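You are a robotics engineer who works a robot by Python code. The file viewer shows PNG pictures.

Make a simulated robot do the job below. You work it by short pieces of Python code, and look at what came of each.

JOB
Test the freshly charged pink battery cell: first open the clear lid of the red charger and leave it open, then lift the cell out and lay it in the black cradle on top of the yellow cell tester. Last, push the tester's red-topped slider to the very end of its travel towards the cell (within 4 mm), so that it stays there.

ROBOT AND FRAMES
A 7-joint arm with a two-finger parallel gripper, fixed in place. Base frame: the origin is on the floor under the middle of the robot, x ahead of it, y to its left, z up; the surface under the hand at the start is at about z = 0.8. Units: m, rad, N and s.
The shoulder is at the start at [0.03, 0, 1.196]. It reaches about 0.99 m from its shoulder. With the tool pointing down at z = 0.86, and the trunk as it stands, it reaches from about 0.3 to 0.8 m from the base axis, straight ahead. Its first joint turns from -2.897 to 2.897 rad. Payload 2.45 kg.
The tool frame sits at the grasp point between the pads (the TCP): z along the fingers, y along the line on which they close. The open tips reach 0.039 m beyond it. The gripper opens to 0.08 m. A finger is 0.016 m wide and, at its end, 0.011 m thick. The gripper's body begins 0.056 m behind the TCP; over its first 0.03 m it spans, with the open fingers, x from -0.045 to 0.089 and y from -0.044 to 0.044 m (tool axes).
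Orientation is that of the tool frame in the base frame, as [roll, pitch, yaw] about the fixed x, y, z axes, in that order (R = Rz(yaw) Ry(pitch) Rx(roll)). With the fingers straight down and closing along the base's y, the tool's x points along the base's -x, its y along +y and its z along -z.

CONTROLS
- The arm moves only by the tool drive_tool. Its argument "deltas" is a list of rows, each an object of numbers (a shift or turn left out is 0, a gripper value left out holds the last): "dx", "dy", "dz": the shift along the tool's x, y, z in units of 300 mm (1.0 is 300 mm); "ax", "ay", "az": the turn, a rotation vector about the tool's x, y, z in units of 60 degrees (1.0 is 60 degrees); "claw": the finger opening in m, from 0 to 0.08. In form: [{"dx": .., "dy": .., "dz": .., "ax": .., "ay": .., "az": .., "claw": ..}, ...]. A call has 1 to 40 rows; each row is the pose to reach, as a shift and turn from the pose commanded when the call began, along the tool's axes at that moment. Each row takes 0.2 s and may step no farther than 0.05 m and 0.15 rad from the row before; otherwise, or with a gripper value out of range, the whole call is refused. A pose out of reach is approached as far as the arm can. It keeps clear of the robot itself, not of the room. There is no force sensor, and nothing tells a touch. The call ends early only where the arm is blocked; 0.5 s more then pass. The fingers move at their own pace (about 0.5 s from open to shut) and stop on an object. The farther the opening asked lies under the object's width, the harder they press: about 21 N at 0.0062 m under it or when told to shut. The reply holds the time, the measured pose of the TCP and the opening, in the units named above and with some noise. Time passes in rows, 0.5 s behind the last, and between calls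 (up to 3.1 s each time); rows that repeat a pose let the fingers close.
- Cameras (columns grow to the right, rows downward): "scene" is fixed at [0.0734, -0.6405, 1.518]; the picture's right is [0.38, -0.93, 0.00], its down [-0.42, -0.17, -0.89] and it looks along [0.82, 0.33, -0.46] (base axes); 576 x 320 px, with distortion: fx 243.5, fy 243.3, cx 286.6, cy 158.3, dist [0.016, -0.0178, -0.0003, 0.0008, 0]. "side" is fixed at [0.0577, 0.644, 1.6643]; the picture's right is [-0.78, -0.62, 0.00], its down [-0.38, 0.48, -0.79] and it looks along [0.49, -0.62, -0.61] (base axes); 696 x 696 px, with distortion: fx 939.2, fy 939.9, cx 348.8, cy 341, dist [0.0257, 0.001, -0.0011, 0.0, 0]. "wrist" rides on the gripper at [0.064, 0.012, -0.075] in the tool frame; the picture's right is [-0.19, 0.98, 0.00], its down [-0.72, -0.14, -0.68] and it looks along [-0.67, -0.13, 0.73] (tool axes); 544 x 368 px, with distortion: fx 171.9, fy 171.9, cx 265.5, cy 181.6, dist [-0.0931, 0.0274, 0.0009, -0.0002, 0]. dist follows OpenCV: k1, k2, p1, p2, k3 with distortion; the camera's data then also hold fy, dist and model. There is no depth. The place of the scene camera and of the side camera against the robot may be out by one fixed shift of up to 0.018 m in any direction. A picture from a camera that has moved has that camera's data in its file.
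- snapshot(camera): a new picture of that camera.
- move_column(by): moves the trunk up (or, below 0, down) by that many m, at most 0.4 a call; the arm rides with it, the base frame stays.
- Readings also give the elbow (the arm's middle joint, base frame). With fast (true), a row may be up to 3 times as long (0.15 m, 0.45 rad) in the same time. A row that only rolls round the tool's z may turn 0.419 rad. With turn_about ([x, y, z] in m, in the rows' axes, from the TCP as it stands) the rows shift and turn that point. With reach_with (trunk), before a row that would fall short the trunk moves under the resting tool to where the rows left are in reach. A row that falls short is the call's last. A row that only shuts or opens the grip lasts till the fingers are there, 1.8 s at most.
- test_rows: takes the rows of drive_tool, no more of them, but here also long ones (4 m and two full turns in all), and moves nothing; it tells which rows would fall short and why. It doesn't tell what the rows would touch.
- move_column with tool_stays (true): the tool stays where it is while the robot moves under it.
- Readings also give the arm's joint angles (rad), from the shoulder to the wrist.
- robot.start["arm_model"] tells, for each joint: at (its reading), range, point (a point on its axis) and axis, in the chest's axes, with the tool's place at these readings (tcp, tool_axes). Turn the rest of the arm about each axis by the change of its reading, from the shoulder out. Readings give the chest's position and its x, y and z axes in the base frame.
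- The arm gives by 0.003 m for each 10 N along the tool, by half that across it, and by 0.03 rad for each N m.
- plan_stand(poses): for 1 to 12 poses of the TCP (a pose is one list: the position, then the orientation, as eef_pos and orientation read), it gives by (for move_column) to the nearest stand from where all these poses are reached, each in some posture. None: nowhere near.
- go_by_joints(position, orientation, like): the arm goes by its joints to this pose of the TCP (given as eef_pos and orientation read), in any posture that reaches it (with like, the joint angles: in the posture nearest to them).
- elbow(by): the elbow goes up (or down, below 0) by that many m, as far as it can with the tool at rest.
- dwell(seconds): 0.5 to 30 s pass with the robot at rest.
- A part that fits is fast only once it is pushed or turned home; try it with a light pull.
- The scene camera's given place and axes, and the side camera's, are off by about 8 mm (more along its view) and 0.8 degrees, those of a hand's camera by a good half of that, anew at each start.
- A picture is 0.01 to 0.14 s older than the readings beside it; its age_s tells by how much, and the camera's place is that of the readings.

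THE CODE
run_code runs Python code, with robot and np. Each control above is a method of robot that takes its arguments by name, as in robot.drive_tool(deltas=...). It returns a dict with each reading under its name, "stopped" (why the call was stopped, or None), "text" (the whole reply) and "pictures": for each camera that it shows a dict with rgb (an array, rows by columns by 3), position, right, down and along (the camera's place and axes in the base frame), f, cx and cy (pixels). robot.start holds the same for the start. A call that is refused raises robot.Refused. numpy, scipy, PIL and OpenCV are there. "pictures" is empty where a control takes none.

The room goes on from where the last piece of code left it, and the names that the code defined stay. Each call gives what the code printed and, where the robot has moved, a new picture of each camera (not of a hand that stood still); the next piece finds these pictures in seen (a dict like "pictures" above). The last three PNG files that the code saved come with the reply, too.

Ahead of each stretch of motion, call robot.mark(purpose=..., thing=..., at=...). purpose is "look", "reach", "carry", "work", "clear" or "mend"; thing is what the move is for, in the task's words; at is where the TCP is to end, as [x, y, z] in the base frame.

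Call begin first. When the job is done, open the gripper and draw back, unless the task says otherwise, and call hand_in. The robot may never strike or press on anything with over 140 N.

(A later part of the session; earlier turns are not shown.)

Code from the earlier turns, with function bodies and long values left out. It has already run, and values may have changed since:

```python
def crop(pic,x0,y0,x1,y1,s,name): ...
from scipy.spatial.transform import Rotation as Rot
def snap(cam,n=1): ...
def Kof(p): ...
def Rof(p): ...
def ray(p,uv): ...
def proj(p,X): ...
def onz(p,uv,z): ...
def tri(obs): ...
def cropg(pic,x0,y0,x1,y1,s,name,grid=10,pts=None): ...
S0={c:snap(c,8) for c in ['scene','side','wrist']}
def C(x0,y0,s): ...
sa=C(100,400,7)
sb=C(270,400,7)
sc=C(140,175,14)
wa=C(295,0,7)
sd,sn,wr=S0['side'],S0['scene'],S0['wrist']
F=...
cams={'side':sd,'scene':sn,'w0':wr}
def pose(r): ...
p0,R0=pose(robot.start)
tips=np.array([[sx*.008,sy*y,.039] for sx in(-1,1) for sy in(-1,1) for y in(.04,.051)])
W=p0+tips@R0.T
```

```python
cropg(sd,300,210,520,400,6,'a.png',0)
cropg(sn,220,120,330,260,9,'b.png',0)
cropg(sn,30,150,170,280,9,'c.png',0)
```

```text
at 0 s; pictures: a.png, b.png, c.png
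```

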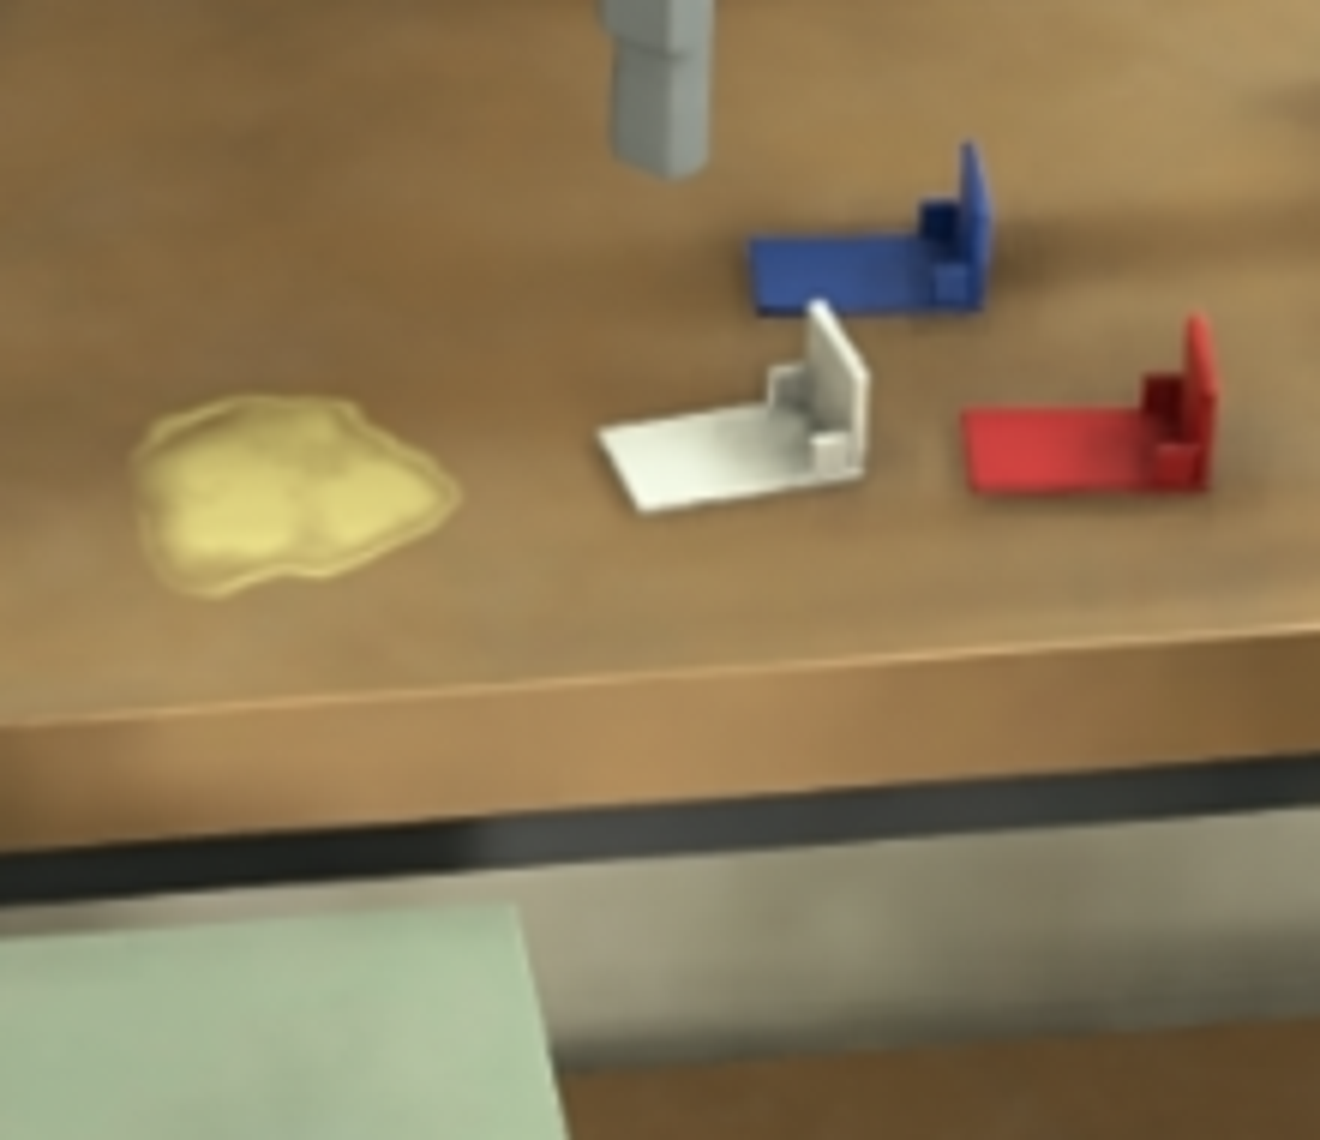

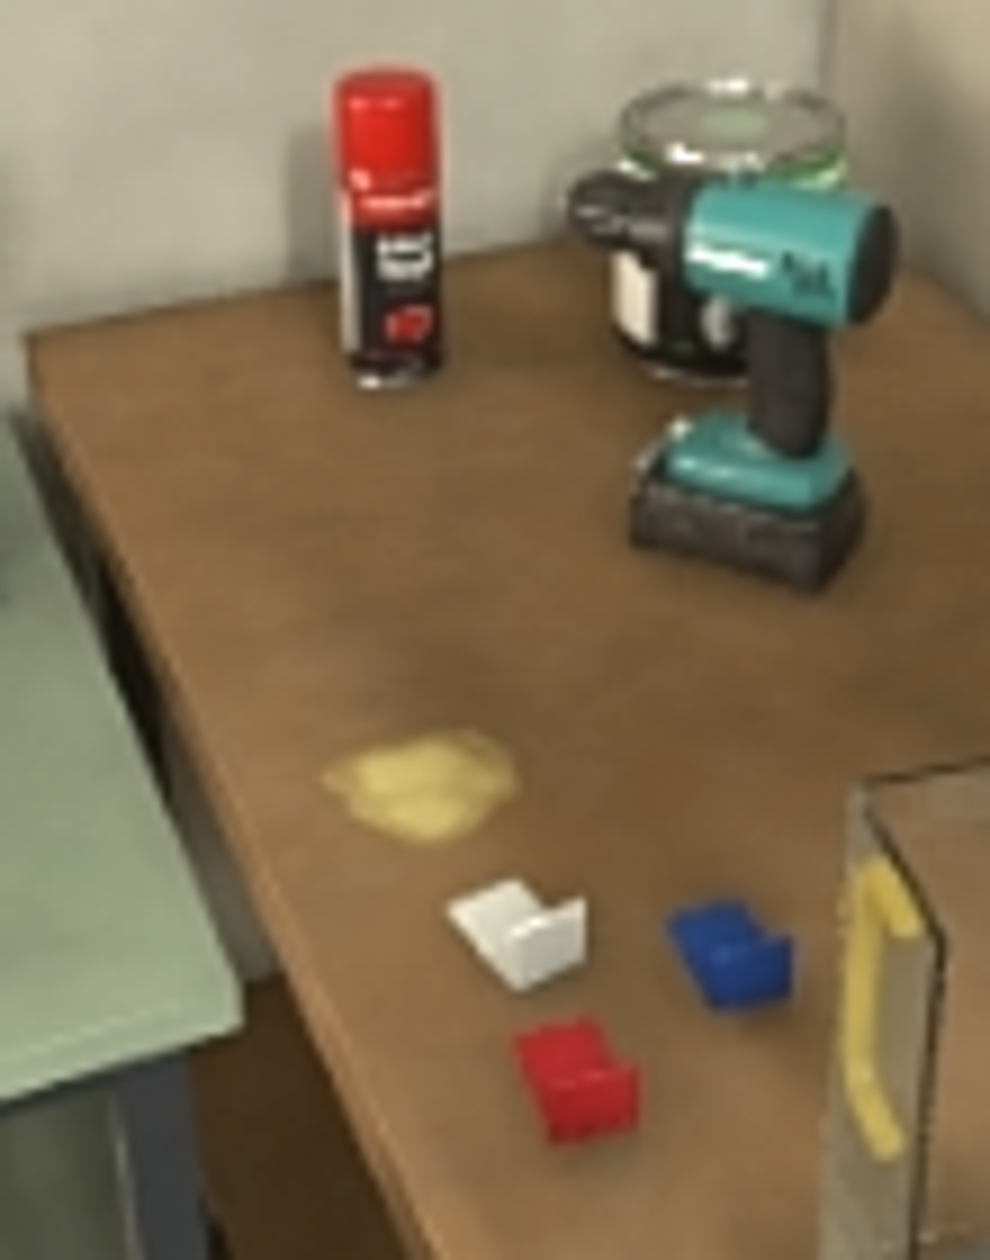

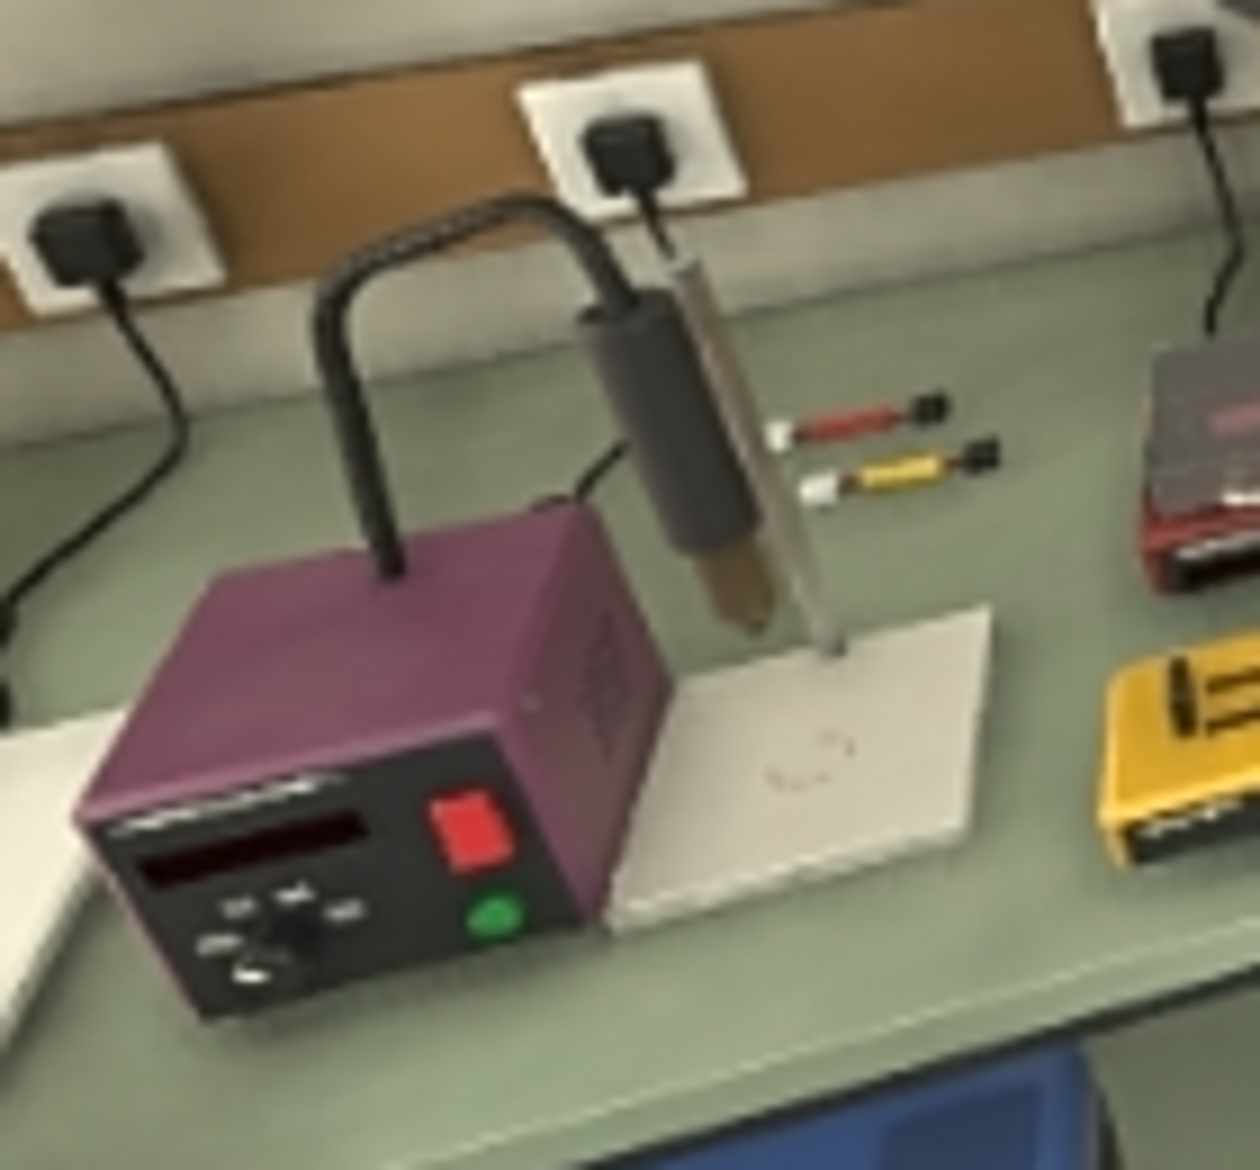

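```python
from scipy.optimize import least_squares
a=C(300,210,6); b=C(220,120,9); c=C(30,150,9); wc=C(110,90,4); sf=C(370,80,6); nf=C(155,110,14); s4=C(90,390,4)
F.update({
'bench':dict(side=a(516,905),scene=b(238,1000),w0=wc(536,140)),
'redA':dict(side=a(963,411),scene=b(590,1018),w0=wc(258,221)),
'redB':dict(side=a(974,490),scene=b(514,1038),w0=wc(274,186)),
'whA':dict(side=a(598,432),scene=b(517,880)),
'whB':dict(side=a(641,511),scene=b(447,908)),
'stain':dict(side=a(280,490),scene=b(425,785),w0=wc(505,327)),
'can':dict(side=np.array([103,114.]),scene=b(732,125)),
'spray':dict(side=np.array([49,152.]),scene=b(385,82)),
'rodtop':dict(side=sa(724,718),scene=c(682,264)),
'plateA':dict(side=s4(1045,776),scene=c(968,820)),
'yconn':dict(side=np.array([80.5,624]),scene=c(982,455),w0=np.array([490.5,76.5])),
'rconn':dict(side=np.array([19,655.]),scene=c(930,408),w0=np.array([521.5,78.5])),
})
F['lid_fn']=dict(side=sa(840,712),w0=wa(955,570))
# tool-fixed points: (cam key, tool pose, finger sign, x sign, inner(0)/outer(1), uv)
T0=(p0,R0)
FT=[('side',T0,-1,1,0,sf(533,767),'open'),('side',T0,-1,-1,0,sf(470,745),'open'),('side',T0,1,1,1,sf(252,958),'open'),('side',T0,1,-1,1,sf(195,938),'open'),
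    ('side',T0,1,1,0,sf(288,938),'open'),('side',T0,-1,1,1,sf(562,748),'open'),
    ('w0',T0,-1,1,0,wc(386,193),'open'),('w0',T0,-1,-1,0,wc(419,259),'open'),('w0',T0,1,1,0,wc(866,110),'open'),('w0',T0,1,-1,0,wc(863,182),'open'),
    ('scene',T0,1,1,0,nf(408,880),'open'),('scene',T0,1,-1,0,nf(462,848),'open')]
WT={'w0':T0}
def adj(p,x,local=None):
    q=dict(p); dR=Rot.from_rotvec(x[3:]).as_matrix(); dt=x[:3]
    if local is not None:
        R=local[1]; dR=R@dR@R.T; dt=R@dt
    q['position']=np.array(p['position'])+dt
    for k in('right','down','along'): q[k]=dR@np.array(p[k])
    return q
def bundle(F,FT,extra=None,verbose=True):
    names=list(F); X0=[tri([(cams[c],uv) for c,uv in F[k].items()])[0] for k in names]
    gs=sorted(set(f[6] for f in FT))
    def unpack(x):
        cs={'side':adj(cams['side'],x[0:6]+np.r_[x[18:21],0,0,0]),'scene':adj(cams['scene'],x[6:12]+np.r_[x[18:21],0,0,0])}
        for k in WT: cs[k]=adj(cams[k],x[12:18],WT[k])
        G={g:x[21+2*i:23+2*i] for i,g in enumerate(gs)}
        n=21+2*len(gs)
        return cs,G,dict(zip(names,x[n:].reshape(-1,3)))
    def res(x):
        cs,G,Xs=unpack(x); r=[]
        for k in names:
            for c,uv in F[k].items(): r+=list((proj(cs[c],Xs[k])[0]-uv)/(0.7 if c=='side' else .5 if c=='scene' else .7))
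        for c,T,sy,sx,o,uv,g in FT:
            q=np.array([sx*.0072,sy*(G[g][0]+o*.0105),G[g][1]]) if sy else np.array([sx*.0072,0,G[g][1]])
            r+=list((proj(cs[c],T[0]+T[1]@q)[0]-uv)/.7)
        r+=list(x[0:3]/.006)+list(x[3:6]/.009)+list(x[6:9]/.006)+list(x[9:12]/.009)+list(x[12:15]/.003)+list(x[15:18]/.005)+list(x[18:21]/.008)
        for g in gs: r+=list((G[g]-GP[g][0])/GP[g][1])
        if extra: r+=list(extra(Xs))
        return np.array(r)
    x0=np.r_[np.zeros(21),np.concatenate([GP[g][0] for g in gs]),np.concatenate(X0)]
    s=least_squares(res,x0,loss='soft_l1',f_scale=2,x_scale=.001)
    cs,G,Xs=unpack(s.x)
    if verbose:
        print('cost',s.cost); print(s.x[:18].reshape(3,6).round(4),s.x[18:21].round(4),G)
        for k in names: print(k,Xs[k].round(4),{c:tuple((proj(cs[c],Xs[k])[0]-uv).round(1).tolist()) for c,uv in F[k].items()})
    return cs,G,Xs,s
GP={'open':(np.array([.04,.039]),np.array([.003,.001]))}
def ex(X): return [(X['railA'][2]-X['railB'][2])/.0005,(X['lid_hn'][2]-X['lid_hf'][2])/.001,(X['lid_hn'][2]-X['lid_fn'][2])/.001,(X['redA'][2]-X['whB'][2])/.001]
cs,G,Xs,sol=bundle(F,FT,ex)
```

```text
cost 24.872059098733416
[[ 0.0068  0.0008 -0.0021  0.0047 -0.0075  0.0014]
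 [-0.0124 -0.0064  0.0022 -0.0045  0.0018 -0.0115]
 [-0.0049 -0.0011  0.0063  0.0012  0.     -0.0073]] [-0.005  -0.0102  0.0002] {'open': array([0.0407191 , 0.03850607])}
knob [ 0.6144 -0.0229  0.8791] {'side': (0.4, 0.3), 'scene': (0.1, -0.3), 'w0': (0.2, 0.4)}
railA [0.5913 0.02   0.8444] {'side': (-0.1, 0.0), 'scene': (0.1, -0.1), 'w0': (-0.1, -0.2)}
railB [0.5723 0.0009 0.8444] {'side': (-0.1, -0.1), 'scene': (-0.2, 0.2), 'w0': (-0.0, 0.1)}
blk [0.542  0.0493 0.8601] {'side': (0.6, 0.3), 'scene': (-0.4, -0.4), 'w0': (0.0, 0.7)}
lid_hn [0.7128 0.238  0.8736] {'side': (0.1, -0.2), 'scene': (0.1, 0.1), 'w0': (0.4, 0.1)}
lid_hf [0.803  0.1485 0.8738] {'side': (0.0, 0.1), 'scene': (0.4, -0.1), 'w0': (0.1, -0.2)}
lid_fn [0.6364 0.1607 0.874 ] {'side': (-0.2, -0.0), 'w0': (-0.3, -0.4)}
cell [0.7108 0.1593 0.8602] {'side': (-0.0, -0.1), 'scene': (-0.3, 0.1), 'w0': (-0.2, 0.1)}
hbar [0.6606 0.0981 0.8657] {'side': (-0.2, -0.2), 'scene': (-0.1, 0.3), 'w0': (-0.0, -0.2)}
bench [ 0.6949 -0.231   0.8007] {'side': (0.2, 0.4), 'scene': (0.0, -0.5), 'w0': (-0.2, 0.3)}
redA [ 0.6864 -0.4067  0.8566] {'side': (-0.5, 0.2), 'scene': (0.0, 0.3), 'w0': (-0.6, -0.1)}
redB [ 0.6658 -0.3815  0.8556] {'side': (-0.2, -0.4), 'scene': (0.1, 0.2), 'w0': (0.2, -0.6)}
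whA [ 0.7551 -0.3438  0.8555] {'side': (-0.0, -0.0), 'scene': (-0.0, 0.0)}
whB [ 0.7256 -0.3218  0.8562] {'side': (0.0, -0.4), 'scene': (-0.3, 0.1)}
stain [ 0.804  -0.2759  0.8533] {'side': (0.4, 0.1), 'scene': (0.2, -0.1), 'w0': (0.7, 0.3)}
can [ 1.3088 -0.2572  1.0067] {'side': (0.1, 0.3), 'scene': (0.1, -0.5)}
spray [ 1.1923 -0.0693  1.0463] {'side': (-0.0, -0.0), 'scene': (-0.0, 0.1)}
rodtop [0.5352 0.2627 1.0271] {'side': (0.1, 0.1), 'scene': (0.1, -0.2)}
plateA [0.4809 0.1189 0.8105] {'side': (-0.3, -0.4), 'scene': (-0.4, 1.0)}
yconn [0.6762 0.3386 0.8078] {'side': (-0.1, -0.0), 'scene': (0.2, -0.1), 'w0': (-0.1, -0.4)}
rconn [0.6968 0.4019 0.8067] {'side': (-0.1, -0.1), 'scene': (0.2, 0.0), 'w0': (-0.0, -0.3)}
at 0 s; pictures: none, as the robot has not moved
```

```python
h=Xs['lid_hf']-Xs['lid_hn']; h[2]=0; h/=np.linalg.norm(h); n=np.array([h[1],-h[0],0]); up=np.array([0,0,1.])
O=(Xs['lid_hf']+Xs['lid_hn'])/2; O[2]=0
print(h,n,O,np.degrees(np.arctan2(h[1],h[0])))
def L(X): X=np.array(X); return np.array([(X-O)@h,(X-O)@n,X[2]])
def Wd(a,b,z): return O+a*h+b*n+z*up
for k in ['lid_hn','lid_hf','lid_fn','cell','hbar','knob','railA','railB','blk','rodtop']: print(k,L(Xs[k]).round(4))
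S=cs['side']
for nm,uv,z in [('lid_ff',sa(840,175),.874),('legF',sa(850,345),.8657),('legN',sa(850,598),.8657),('barout',sa(1033,465),.8657),('barin',sa(985,465),.8657),('cellL',sa(482,560),.860),('cellR',sa(592,560),.860),
   ('t_fl',sb(225,290),.84),('t_fr',sb(715,248),.84),('t_nl',sb(283,868),.84),('t_nr',sb(820,820),.84)]:
    print(nm,L(onz(S,uv,z)).round(4))
def onplane(p,uv,P0,N):
    o,d=ray(p,uv); return o+d*((P0-o)@N)/(d@N)
print('wall bottom',L(onplane(S,sa(200,888),Xs['lid_hn'],h)).round(4))
print('wall top',L(onplane(S,sa(178,786),Xs['lid_hn'],h)).round(4))
print('block bottom',L(onplane(S,sb(452,740),Xs['blk']-.004*h,h)).round(4),L(onplane(S,sb(624,722),Xs['blk']-.004*h,h)).round(4))
def Rtool(tilt=0.,hh=None):
    # tool x along -h, fingers down; tilt>0 leans the hand's body towards the front (n)
    hh=h if hh is None else hh; nn=np.array([hh[1],-hh[0],0])
    z=-up*np.cos(tilt)-nn*np.sin(tilt); x=-hh; y=np.cross(z,x)
    return np.c_[x,y,z]
def eul(R): return Rot.from_matrix(R).as_euler('xyz').tolist()
print(Rtool())
for pz in ([*Wd(0,.136,.9),*eul(Rtool())],[*Wd(0,-.03,1.03),*eul(Rtool(-.3))],[*Wd(0,.06,.89),*eul(Rtool(.1))]):
    print(robot.plan_stand(poses=[[float(v) for v in pz]])['text'])
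```

```text
[ 0.71040206 -0.70379608  0.        ] [-0.70379608 -0.71040206  0.        ] [0.75790704 0.19324254 0.        ] -44.73236279774839
lid_hn [-0.0635  0.      0.8736]
lid_hf [0.0635 0.     0.8738]
lid_fn [-0.0634  0.1087  0.874 ]
cell [-0.0096  0.0572  0.8602]
hbar [-0.0022  0.1361  0.8657]
knob [0.0502 0.2545 0.8791]
railA [0.0036 0.2403 0.8444]
railB [0.0035 0.2673 0.8444]
blk [-0.0521  0.2542  0.8601]
rodtop [-0.2071  0.1074  1.0271]
lid_ff [0.0647 0.1095 0.874 ]
legF [0.0301 0.1103 0.8657]
legN [-0.0302  0.1099  0.8657]
barout [-0.003   0.141   0.8657]
barin [-0.002   0.1329  0.8657]
cellL [-0.0083  0.048   0.86  ]
cellR [-0.0105  0.0664  0.86  ]
t_fl [0.0588 0.2095 0.84  ]
t_fr [0.0588 0.2986 0.84  ]
t_nl [-0.0786  0.2089  0.84  ]
t_nr [-0.079   0.2977  0.84  ]
wall bottom [-0.0635  0.0033  0.8468]
wall top [-0.0635  0.0034  0.871 ]
block bottom [-0.0561  0.239   0.8422] [-0.0561  0.2679  0.8428]
[[-0.71040206  0.70379608  0.        ]
 [ 0.70379608  0.71040206  0.        ]
 [-0.          0.         -1.        ]]
by: -0.1
by: None
by: -0.1
at 0 s; pictures: scene, wrist, side
```

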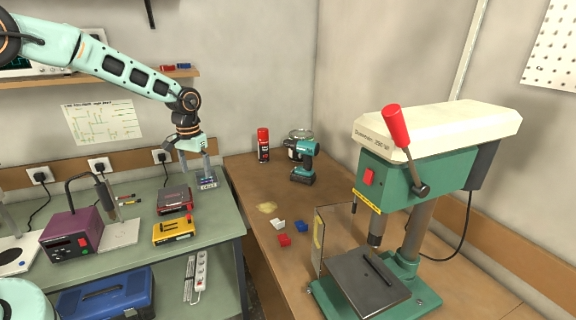

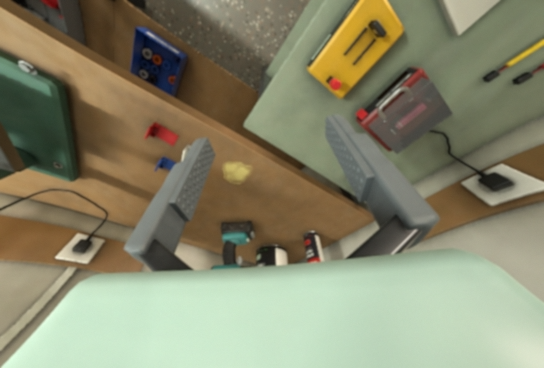

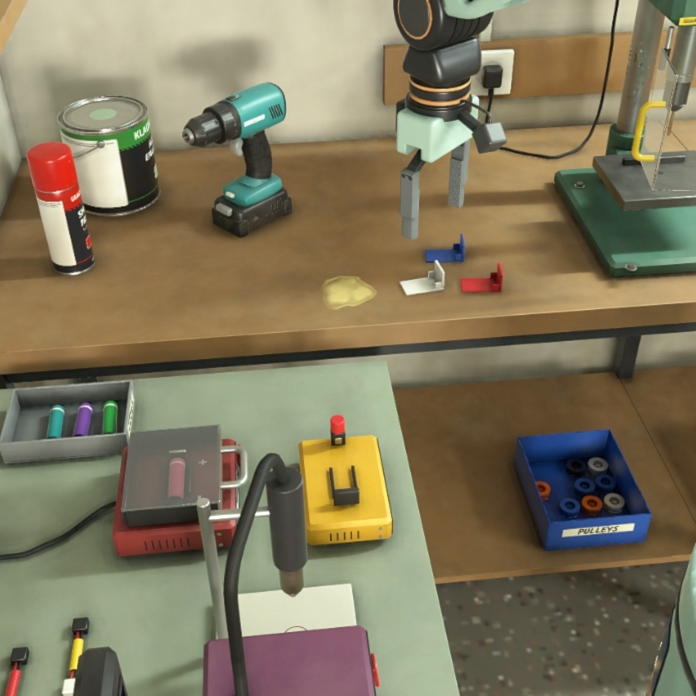

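```python
from scipy.spatial.transform import Slerp
cmd=[p0.copy(),Rot.from_euler('xyz',[np.pi,0,np.pi]).as_matrix()]
def rows_of(poses,base=None):
    pc,Rc=cmd if base is None else base; out=[]
    for p,R,c in poses:
        d=Rc.T@(p-pc)/.3; a=Rot.from_matrix(Rc.T@R).as_rotvec()/(np.pi/3)
        r=dict(dx=float(d[0]),dy=float(d[1]),dz=float(d[2]),ax=float(a[0]),ay=float(a[1]),az=float(a[2]))
        if c is not None: r['claw']=float(c)
        out.append(r)
    return out
rad=np.radians
TIP=.039
HN=np.array([.002,.872]); BAR=np.array([.137,.8657])
def bar_at(th):
    v=BAR-HN; c_,s_=np.cos(th),np.sin(th); q=HN+np.array([c_*v[0]-s_*v[1],s_*v[0]+c_*v[1]]); return Wd(0,q[0],q[1])
def lidpose(th,t,zb=.036):
    R=Rtool(t); return bar_at(th)-R[:,2]*zb,R
def tilt_of(th): return rad(40)-rad(22)*min(1,th/rad(60))
seq=[]
p,R=lidpose(0,rad(40)); seq.append((p-R[:,2]*.08,R,None)); seq.append((p,R,None))
for th in np.arange(15,121,15): seq.append((*lidpose(rad(th),tilt_of(rad(th))),None))
R=Rtool(rad(12)); seq+= [(Wd(0,.07,1.06),R,None),(Wd(-.01,.065,.90),R,None),(Wd(-.01,.08,.96),R,None),(Wd(-.015,.254,.95),Rtool(0),None),(Wd(-.015,.254,.89),Rtool(0),None),(Wd(.07,.254,.9),Rtool(0),None)]
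print(robot.test_rows(deltas=rows_of(seq))['text'])
```

```text
every row is in reach
at 0 s; pictures: scene, wrist, side
```

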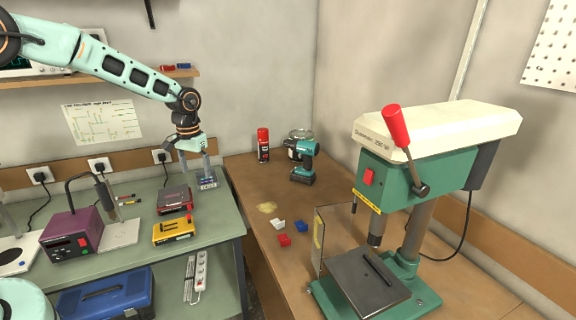

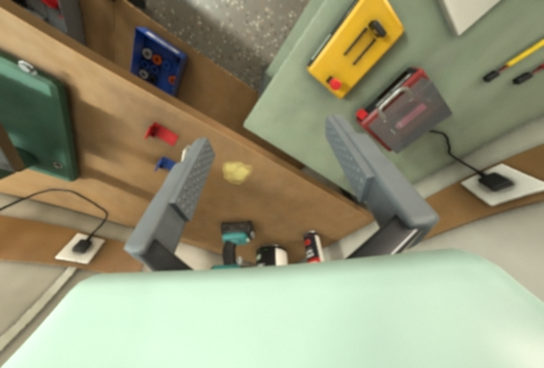

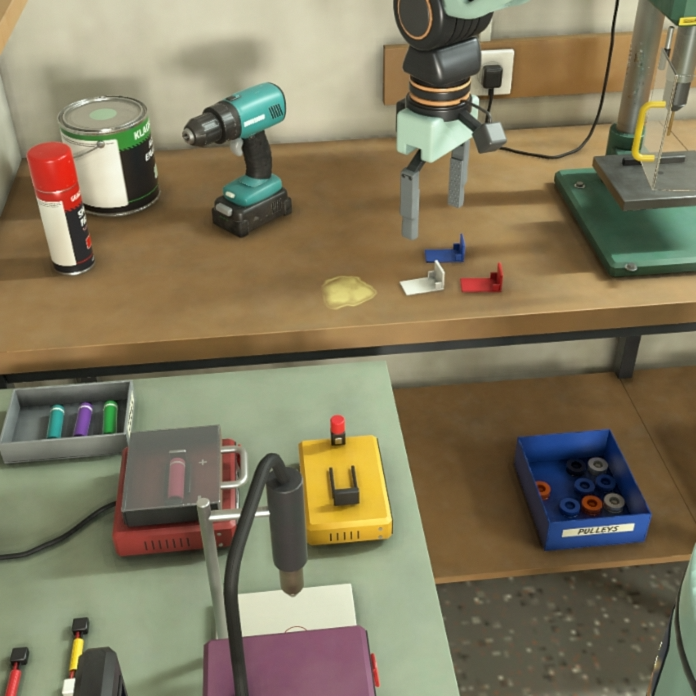

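```python
last=None
def drive(poses,**kw):
    global last
    r=robot.drive_tool(deltas=rows_of(poses),**kw); last=r
    cmd[0],cmd[1]=poses[-1][0].copy(),poses[-1][1].copy()
    p,R=pose(r)
    print('stopped',r['stopped'],'| t',r['time'],'| L',L(p).round(4),'| err(tool)',(cmd[1].T@(p-cmd[0])).round(4),Rot.from_matrix(cmd[1].T@R).as_rotvec().round(3),'| w',r['width'],'| q',r['joint angles'],r['trunk travel left (down, up)'])
    return r
def ease(u): return u*u*(3-2*u)
def bez(P,u):
    P=[np.array(q,float) for q in P]
    while len(P)>1: P=[(1-u)*a+u*b for a,b in zip(P[:-1],P[1:])]
    return P[0]
def path(ctrl,R1,N,c0=None,c1=None,start=None,rend=1.,cspan=(0,.8)):
    ps,Rs=cmd if start is None else start
    P=[ps]+list(ctrl); us=np.linspace(0,1,400); pts=np.array([bez(P,u) for u in us]); s=np.r_[0,np.cumsum(np.linalg.norm(np.diff(pts,axis=0),axis=1))]
    sl=Slerp([0,1],Rot.from_matrix([Rs,R1])); out=[]
    for i in range(1,N+1):
        e=ease(i/N); p=bez(P,np.interp(e*s[-1],s,us)) if s[-1]>1e-9 else ps.copy()
        R=sl(ease(min(1,i/N/rend))).as_matrix()
        c=None if c1 is None else (c1 if c0 is None else c0+(c1-c0)*np.clip((i/N-cspan[0])/(cspan[1]-cspan[0]),0,1))
        out.append((p,R,c))
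    return out
def chk(ps):
    q=[tuple(cmd)]+[(a,b) for a,b,_ in ps]
    print(len(ps),'rows; max step',max(np.linalg.norm(a[0]-b[0]) for a,b in zip(q,q[1:])).round(4),max(Rot.from_matrix(a[1].T@b[1]).magnitude() for a,b in zip(q,q[1:])))
pg,Rg=lidpose(0,rad(40))
pre=pg-Rg[:,2]*.06
ps=path([pre-Rg[:,2]*.10,pre],Rg,14,.08,.018); chk(ps)
robot.mark(purpose='reach',thing="handle of the charger's clear lid",at=pg.tolist())
r=drive(ps)
```

```text
14 rows; max step 0.0323 0.11016359357148223
stopped None | t 4.1 | L [-1.000e-04  1.987e-01  9.376e-01] | err(tool) [ 0.0001 -0.0011  0.0012] [-0.    -0.    -0.004] | w 0.0175 | q [0.684, 1.065, 0.773, 1.93, 0.695, -0.047, -0.279] [-0.225, 0.315]
at 4 s; pictures: scene, wrist, side
```

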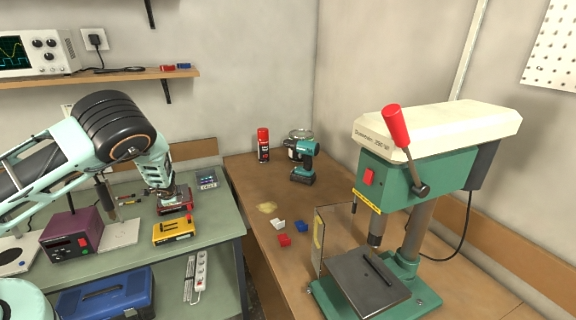

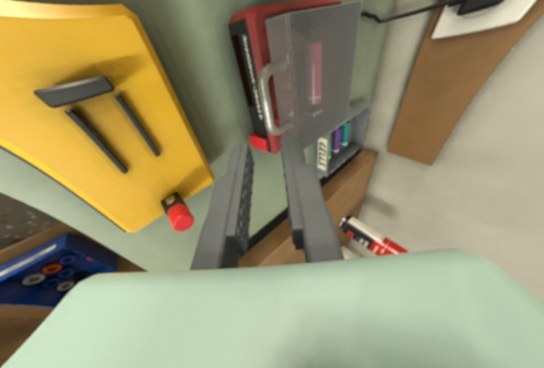

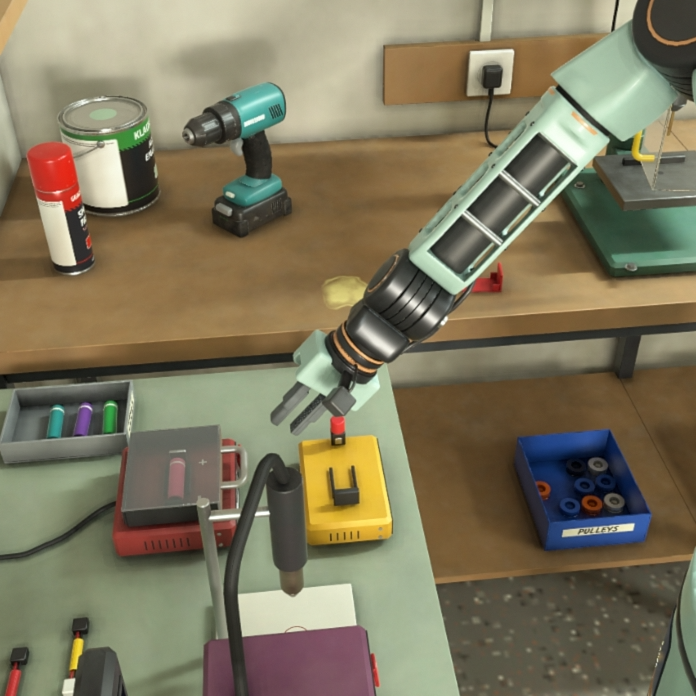

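```python
def toolpose_from_cam(p):
    # nominal mount from the start picture
    Rc0=Rof(S0['wrist']).T; Rm=R0.T@Rc0; tm=R0.T@(S0['wrist']['position']-p0)
    R=Rof(p).T@Rm.T; return np.array(p['position'])-R@tm,R
def snapw(n=6):
    ps=[snap('wrist',1) for i in range(n)]; p=dict(ps[0])
    p['rgb']=np.mean([q['rgb'] for q in ps],0).round().astype(np.uint8)
    for k in('position','right','down','along'): p[k]=np.mean([q[k] for q in ps],0)
    print('cam pos sd',np.std([q['position'] for q in ps],0).round(4))
    return p
w1=snapw(); s1=snap('side',6)
print(R0.T@(S0['wrist']['position']-p0), (R0.T@Rof(S0['wrist']).T).T.round(4))
T1=toolpose_from_cam(w1); print(L(T1[0]),L(pose(last)[0]),L(cmd[0]),Rot.from_matrix(cmd[1].T@T1[1]).as_rotvec())
print(w1['position'],last['pictures']['wrist']['position'],S0['wrist']['position'],robot.start['pictures']['wrist']['position'])
w1a=adj(w1,sol.x[12:18],T1)
ks=['knob','railA','railB','blk','lid_hn','lid_hf','lid_fn','cell','hbar']
cropg(w1,215,0,385,180,7,'a.png',0,proj(w1a,[Xs[k] for k in ks]))
cropg(w1,20,50,230,250,6,'b.png',0,proj(w1a,[Xs[k] for k in ks]))
tp=np.array([[sx*.0072,sy*y,.039] for sx in(-1,1) for sy in(-1,1) for y in(.009,.02)])
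cropg(s1,210,320,390,500,6,'c.png',0,proj(cs['side'],T1[0]+tp@T1[1].T))
```

```text
cam pos sd [0. 0. 0.]
[ 0.06154547  0.01178051 -0.07508405] [[-1.928e-01  9.812e-01 -7.000e-04]
 [-7.166e-01 -1.414e-01 -6.830e-01]
 [-6.702e-01 -1.312e-01  7.304e-01]]
[-0.00207838  0.19702035  0.93945987] [-5.46845873e-05  1.98733978e-01  9.37600000e-01] [-1.99593142e-18  1.98707611e-01  9.39240267e-01] [-0.00090884  0.0035871  -0.00207451]
Traceback (most recent call last):
  File "code11", line 15, in <module>
    print(w1['position'],last['pictures']['wrist']['position'],S0['wrist']['position'],robot.start['pictures']['wrist']['position'])
                         ~~~~~~~~~~~~~~~~^^^^^^^^^
KeyError: 'wrist'
at 4 s; pictures: none, as the robot has not moved
```

```python
print(w1['position'],seen['wrist']['position'],S0['wrist']['position'],robot.start['pictures']['wrist']['position'])
print(last['text'])
print(cmd[1].T@(w1['position']-cmd[0]), pose(last)[1].T@(w1['position']-pose(last)[0]))
w1a=adj(w1,sol.x[12:18],T1)
ks=['knob','railA','railB','blk','lid_hn','lid_hf','lid_fn','cell','hbar']
cropg(w1,215,0,385,180,7,'a.png',0,proj(w1a,[Xs[k] for k in ks]))
cropg(w1,20,50,230,250,6,'b.png',0,proj(w1a,[Xs[k] for k in ks]))
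tp=np.array([[sx*.0072,sy*y,.039] for sx in(-1,1) for sy in(-1,1) for y in(.009,.02)])
cropg(s1,210,320,390,500,6,'c.png',0,proj(cs['side'],cmd[0]+tp@cmd[1].T))
```

```text
[0.5464 0.0698 1.0046] [0.5464 0.0698 1.0046] [ 0.5097 -0.136   1.2341] [ 0.5097 -0.136   1.2341]
time: 4.1
eef_pos: [0.618, 0.0521, 0.9376]
orientation: [2.443, 0.003, 2.364]
width: 0.0175
joint angles: [0.684, 1.065, 0.773, 1.93, 0.695, -0.047, -0.279]
elbow: [0.3332, -0.2128, 1.3682]
joints allow a turn about the tool's z of: [4.538, -5.061]
trunk travel left (down, up): [-0.225, 0.315]
chest position: [-0.0006, 0.0003, 1.1966]
chest axes: [[1.0, 0.0017, 0.0004], [-0.0017, 1.0, 0.0], [-0.0004, 0.0, 1.0]]
[ 0.06337666  0.0130222  -0.07439415] [ 0.06323892  0.01440594 -0.07564495]
at 4 s; pictures: a.png, b.png, c.png
```

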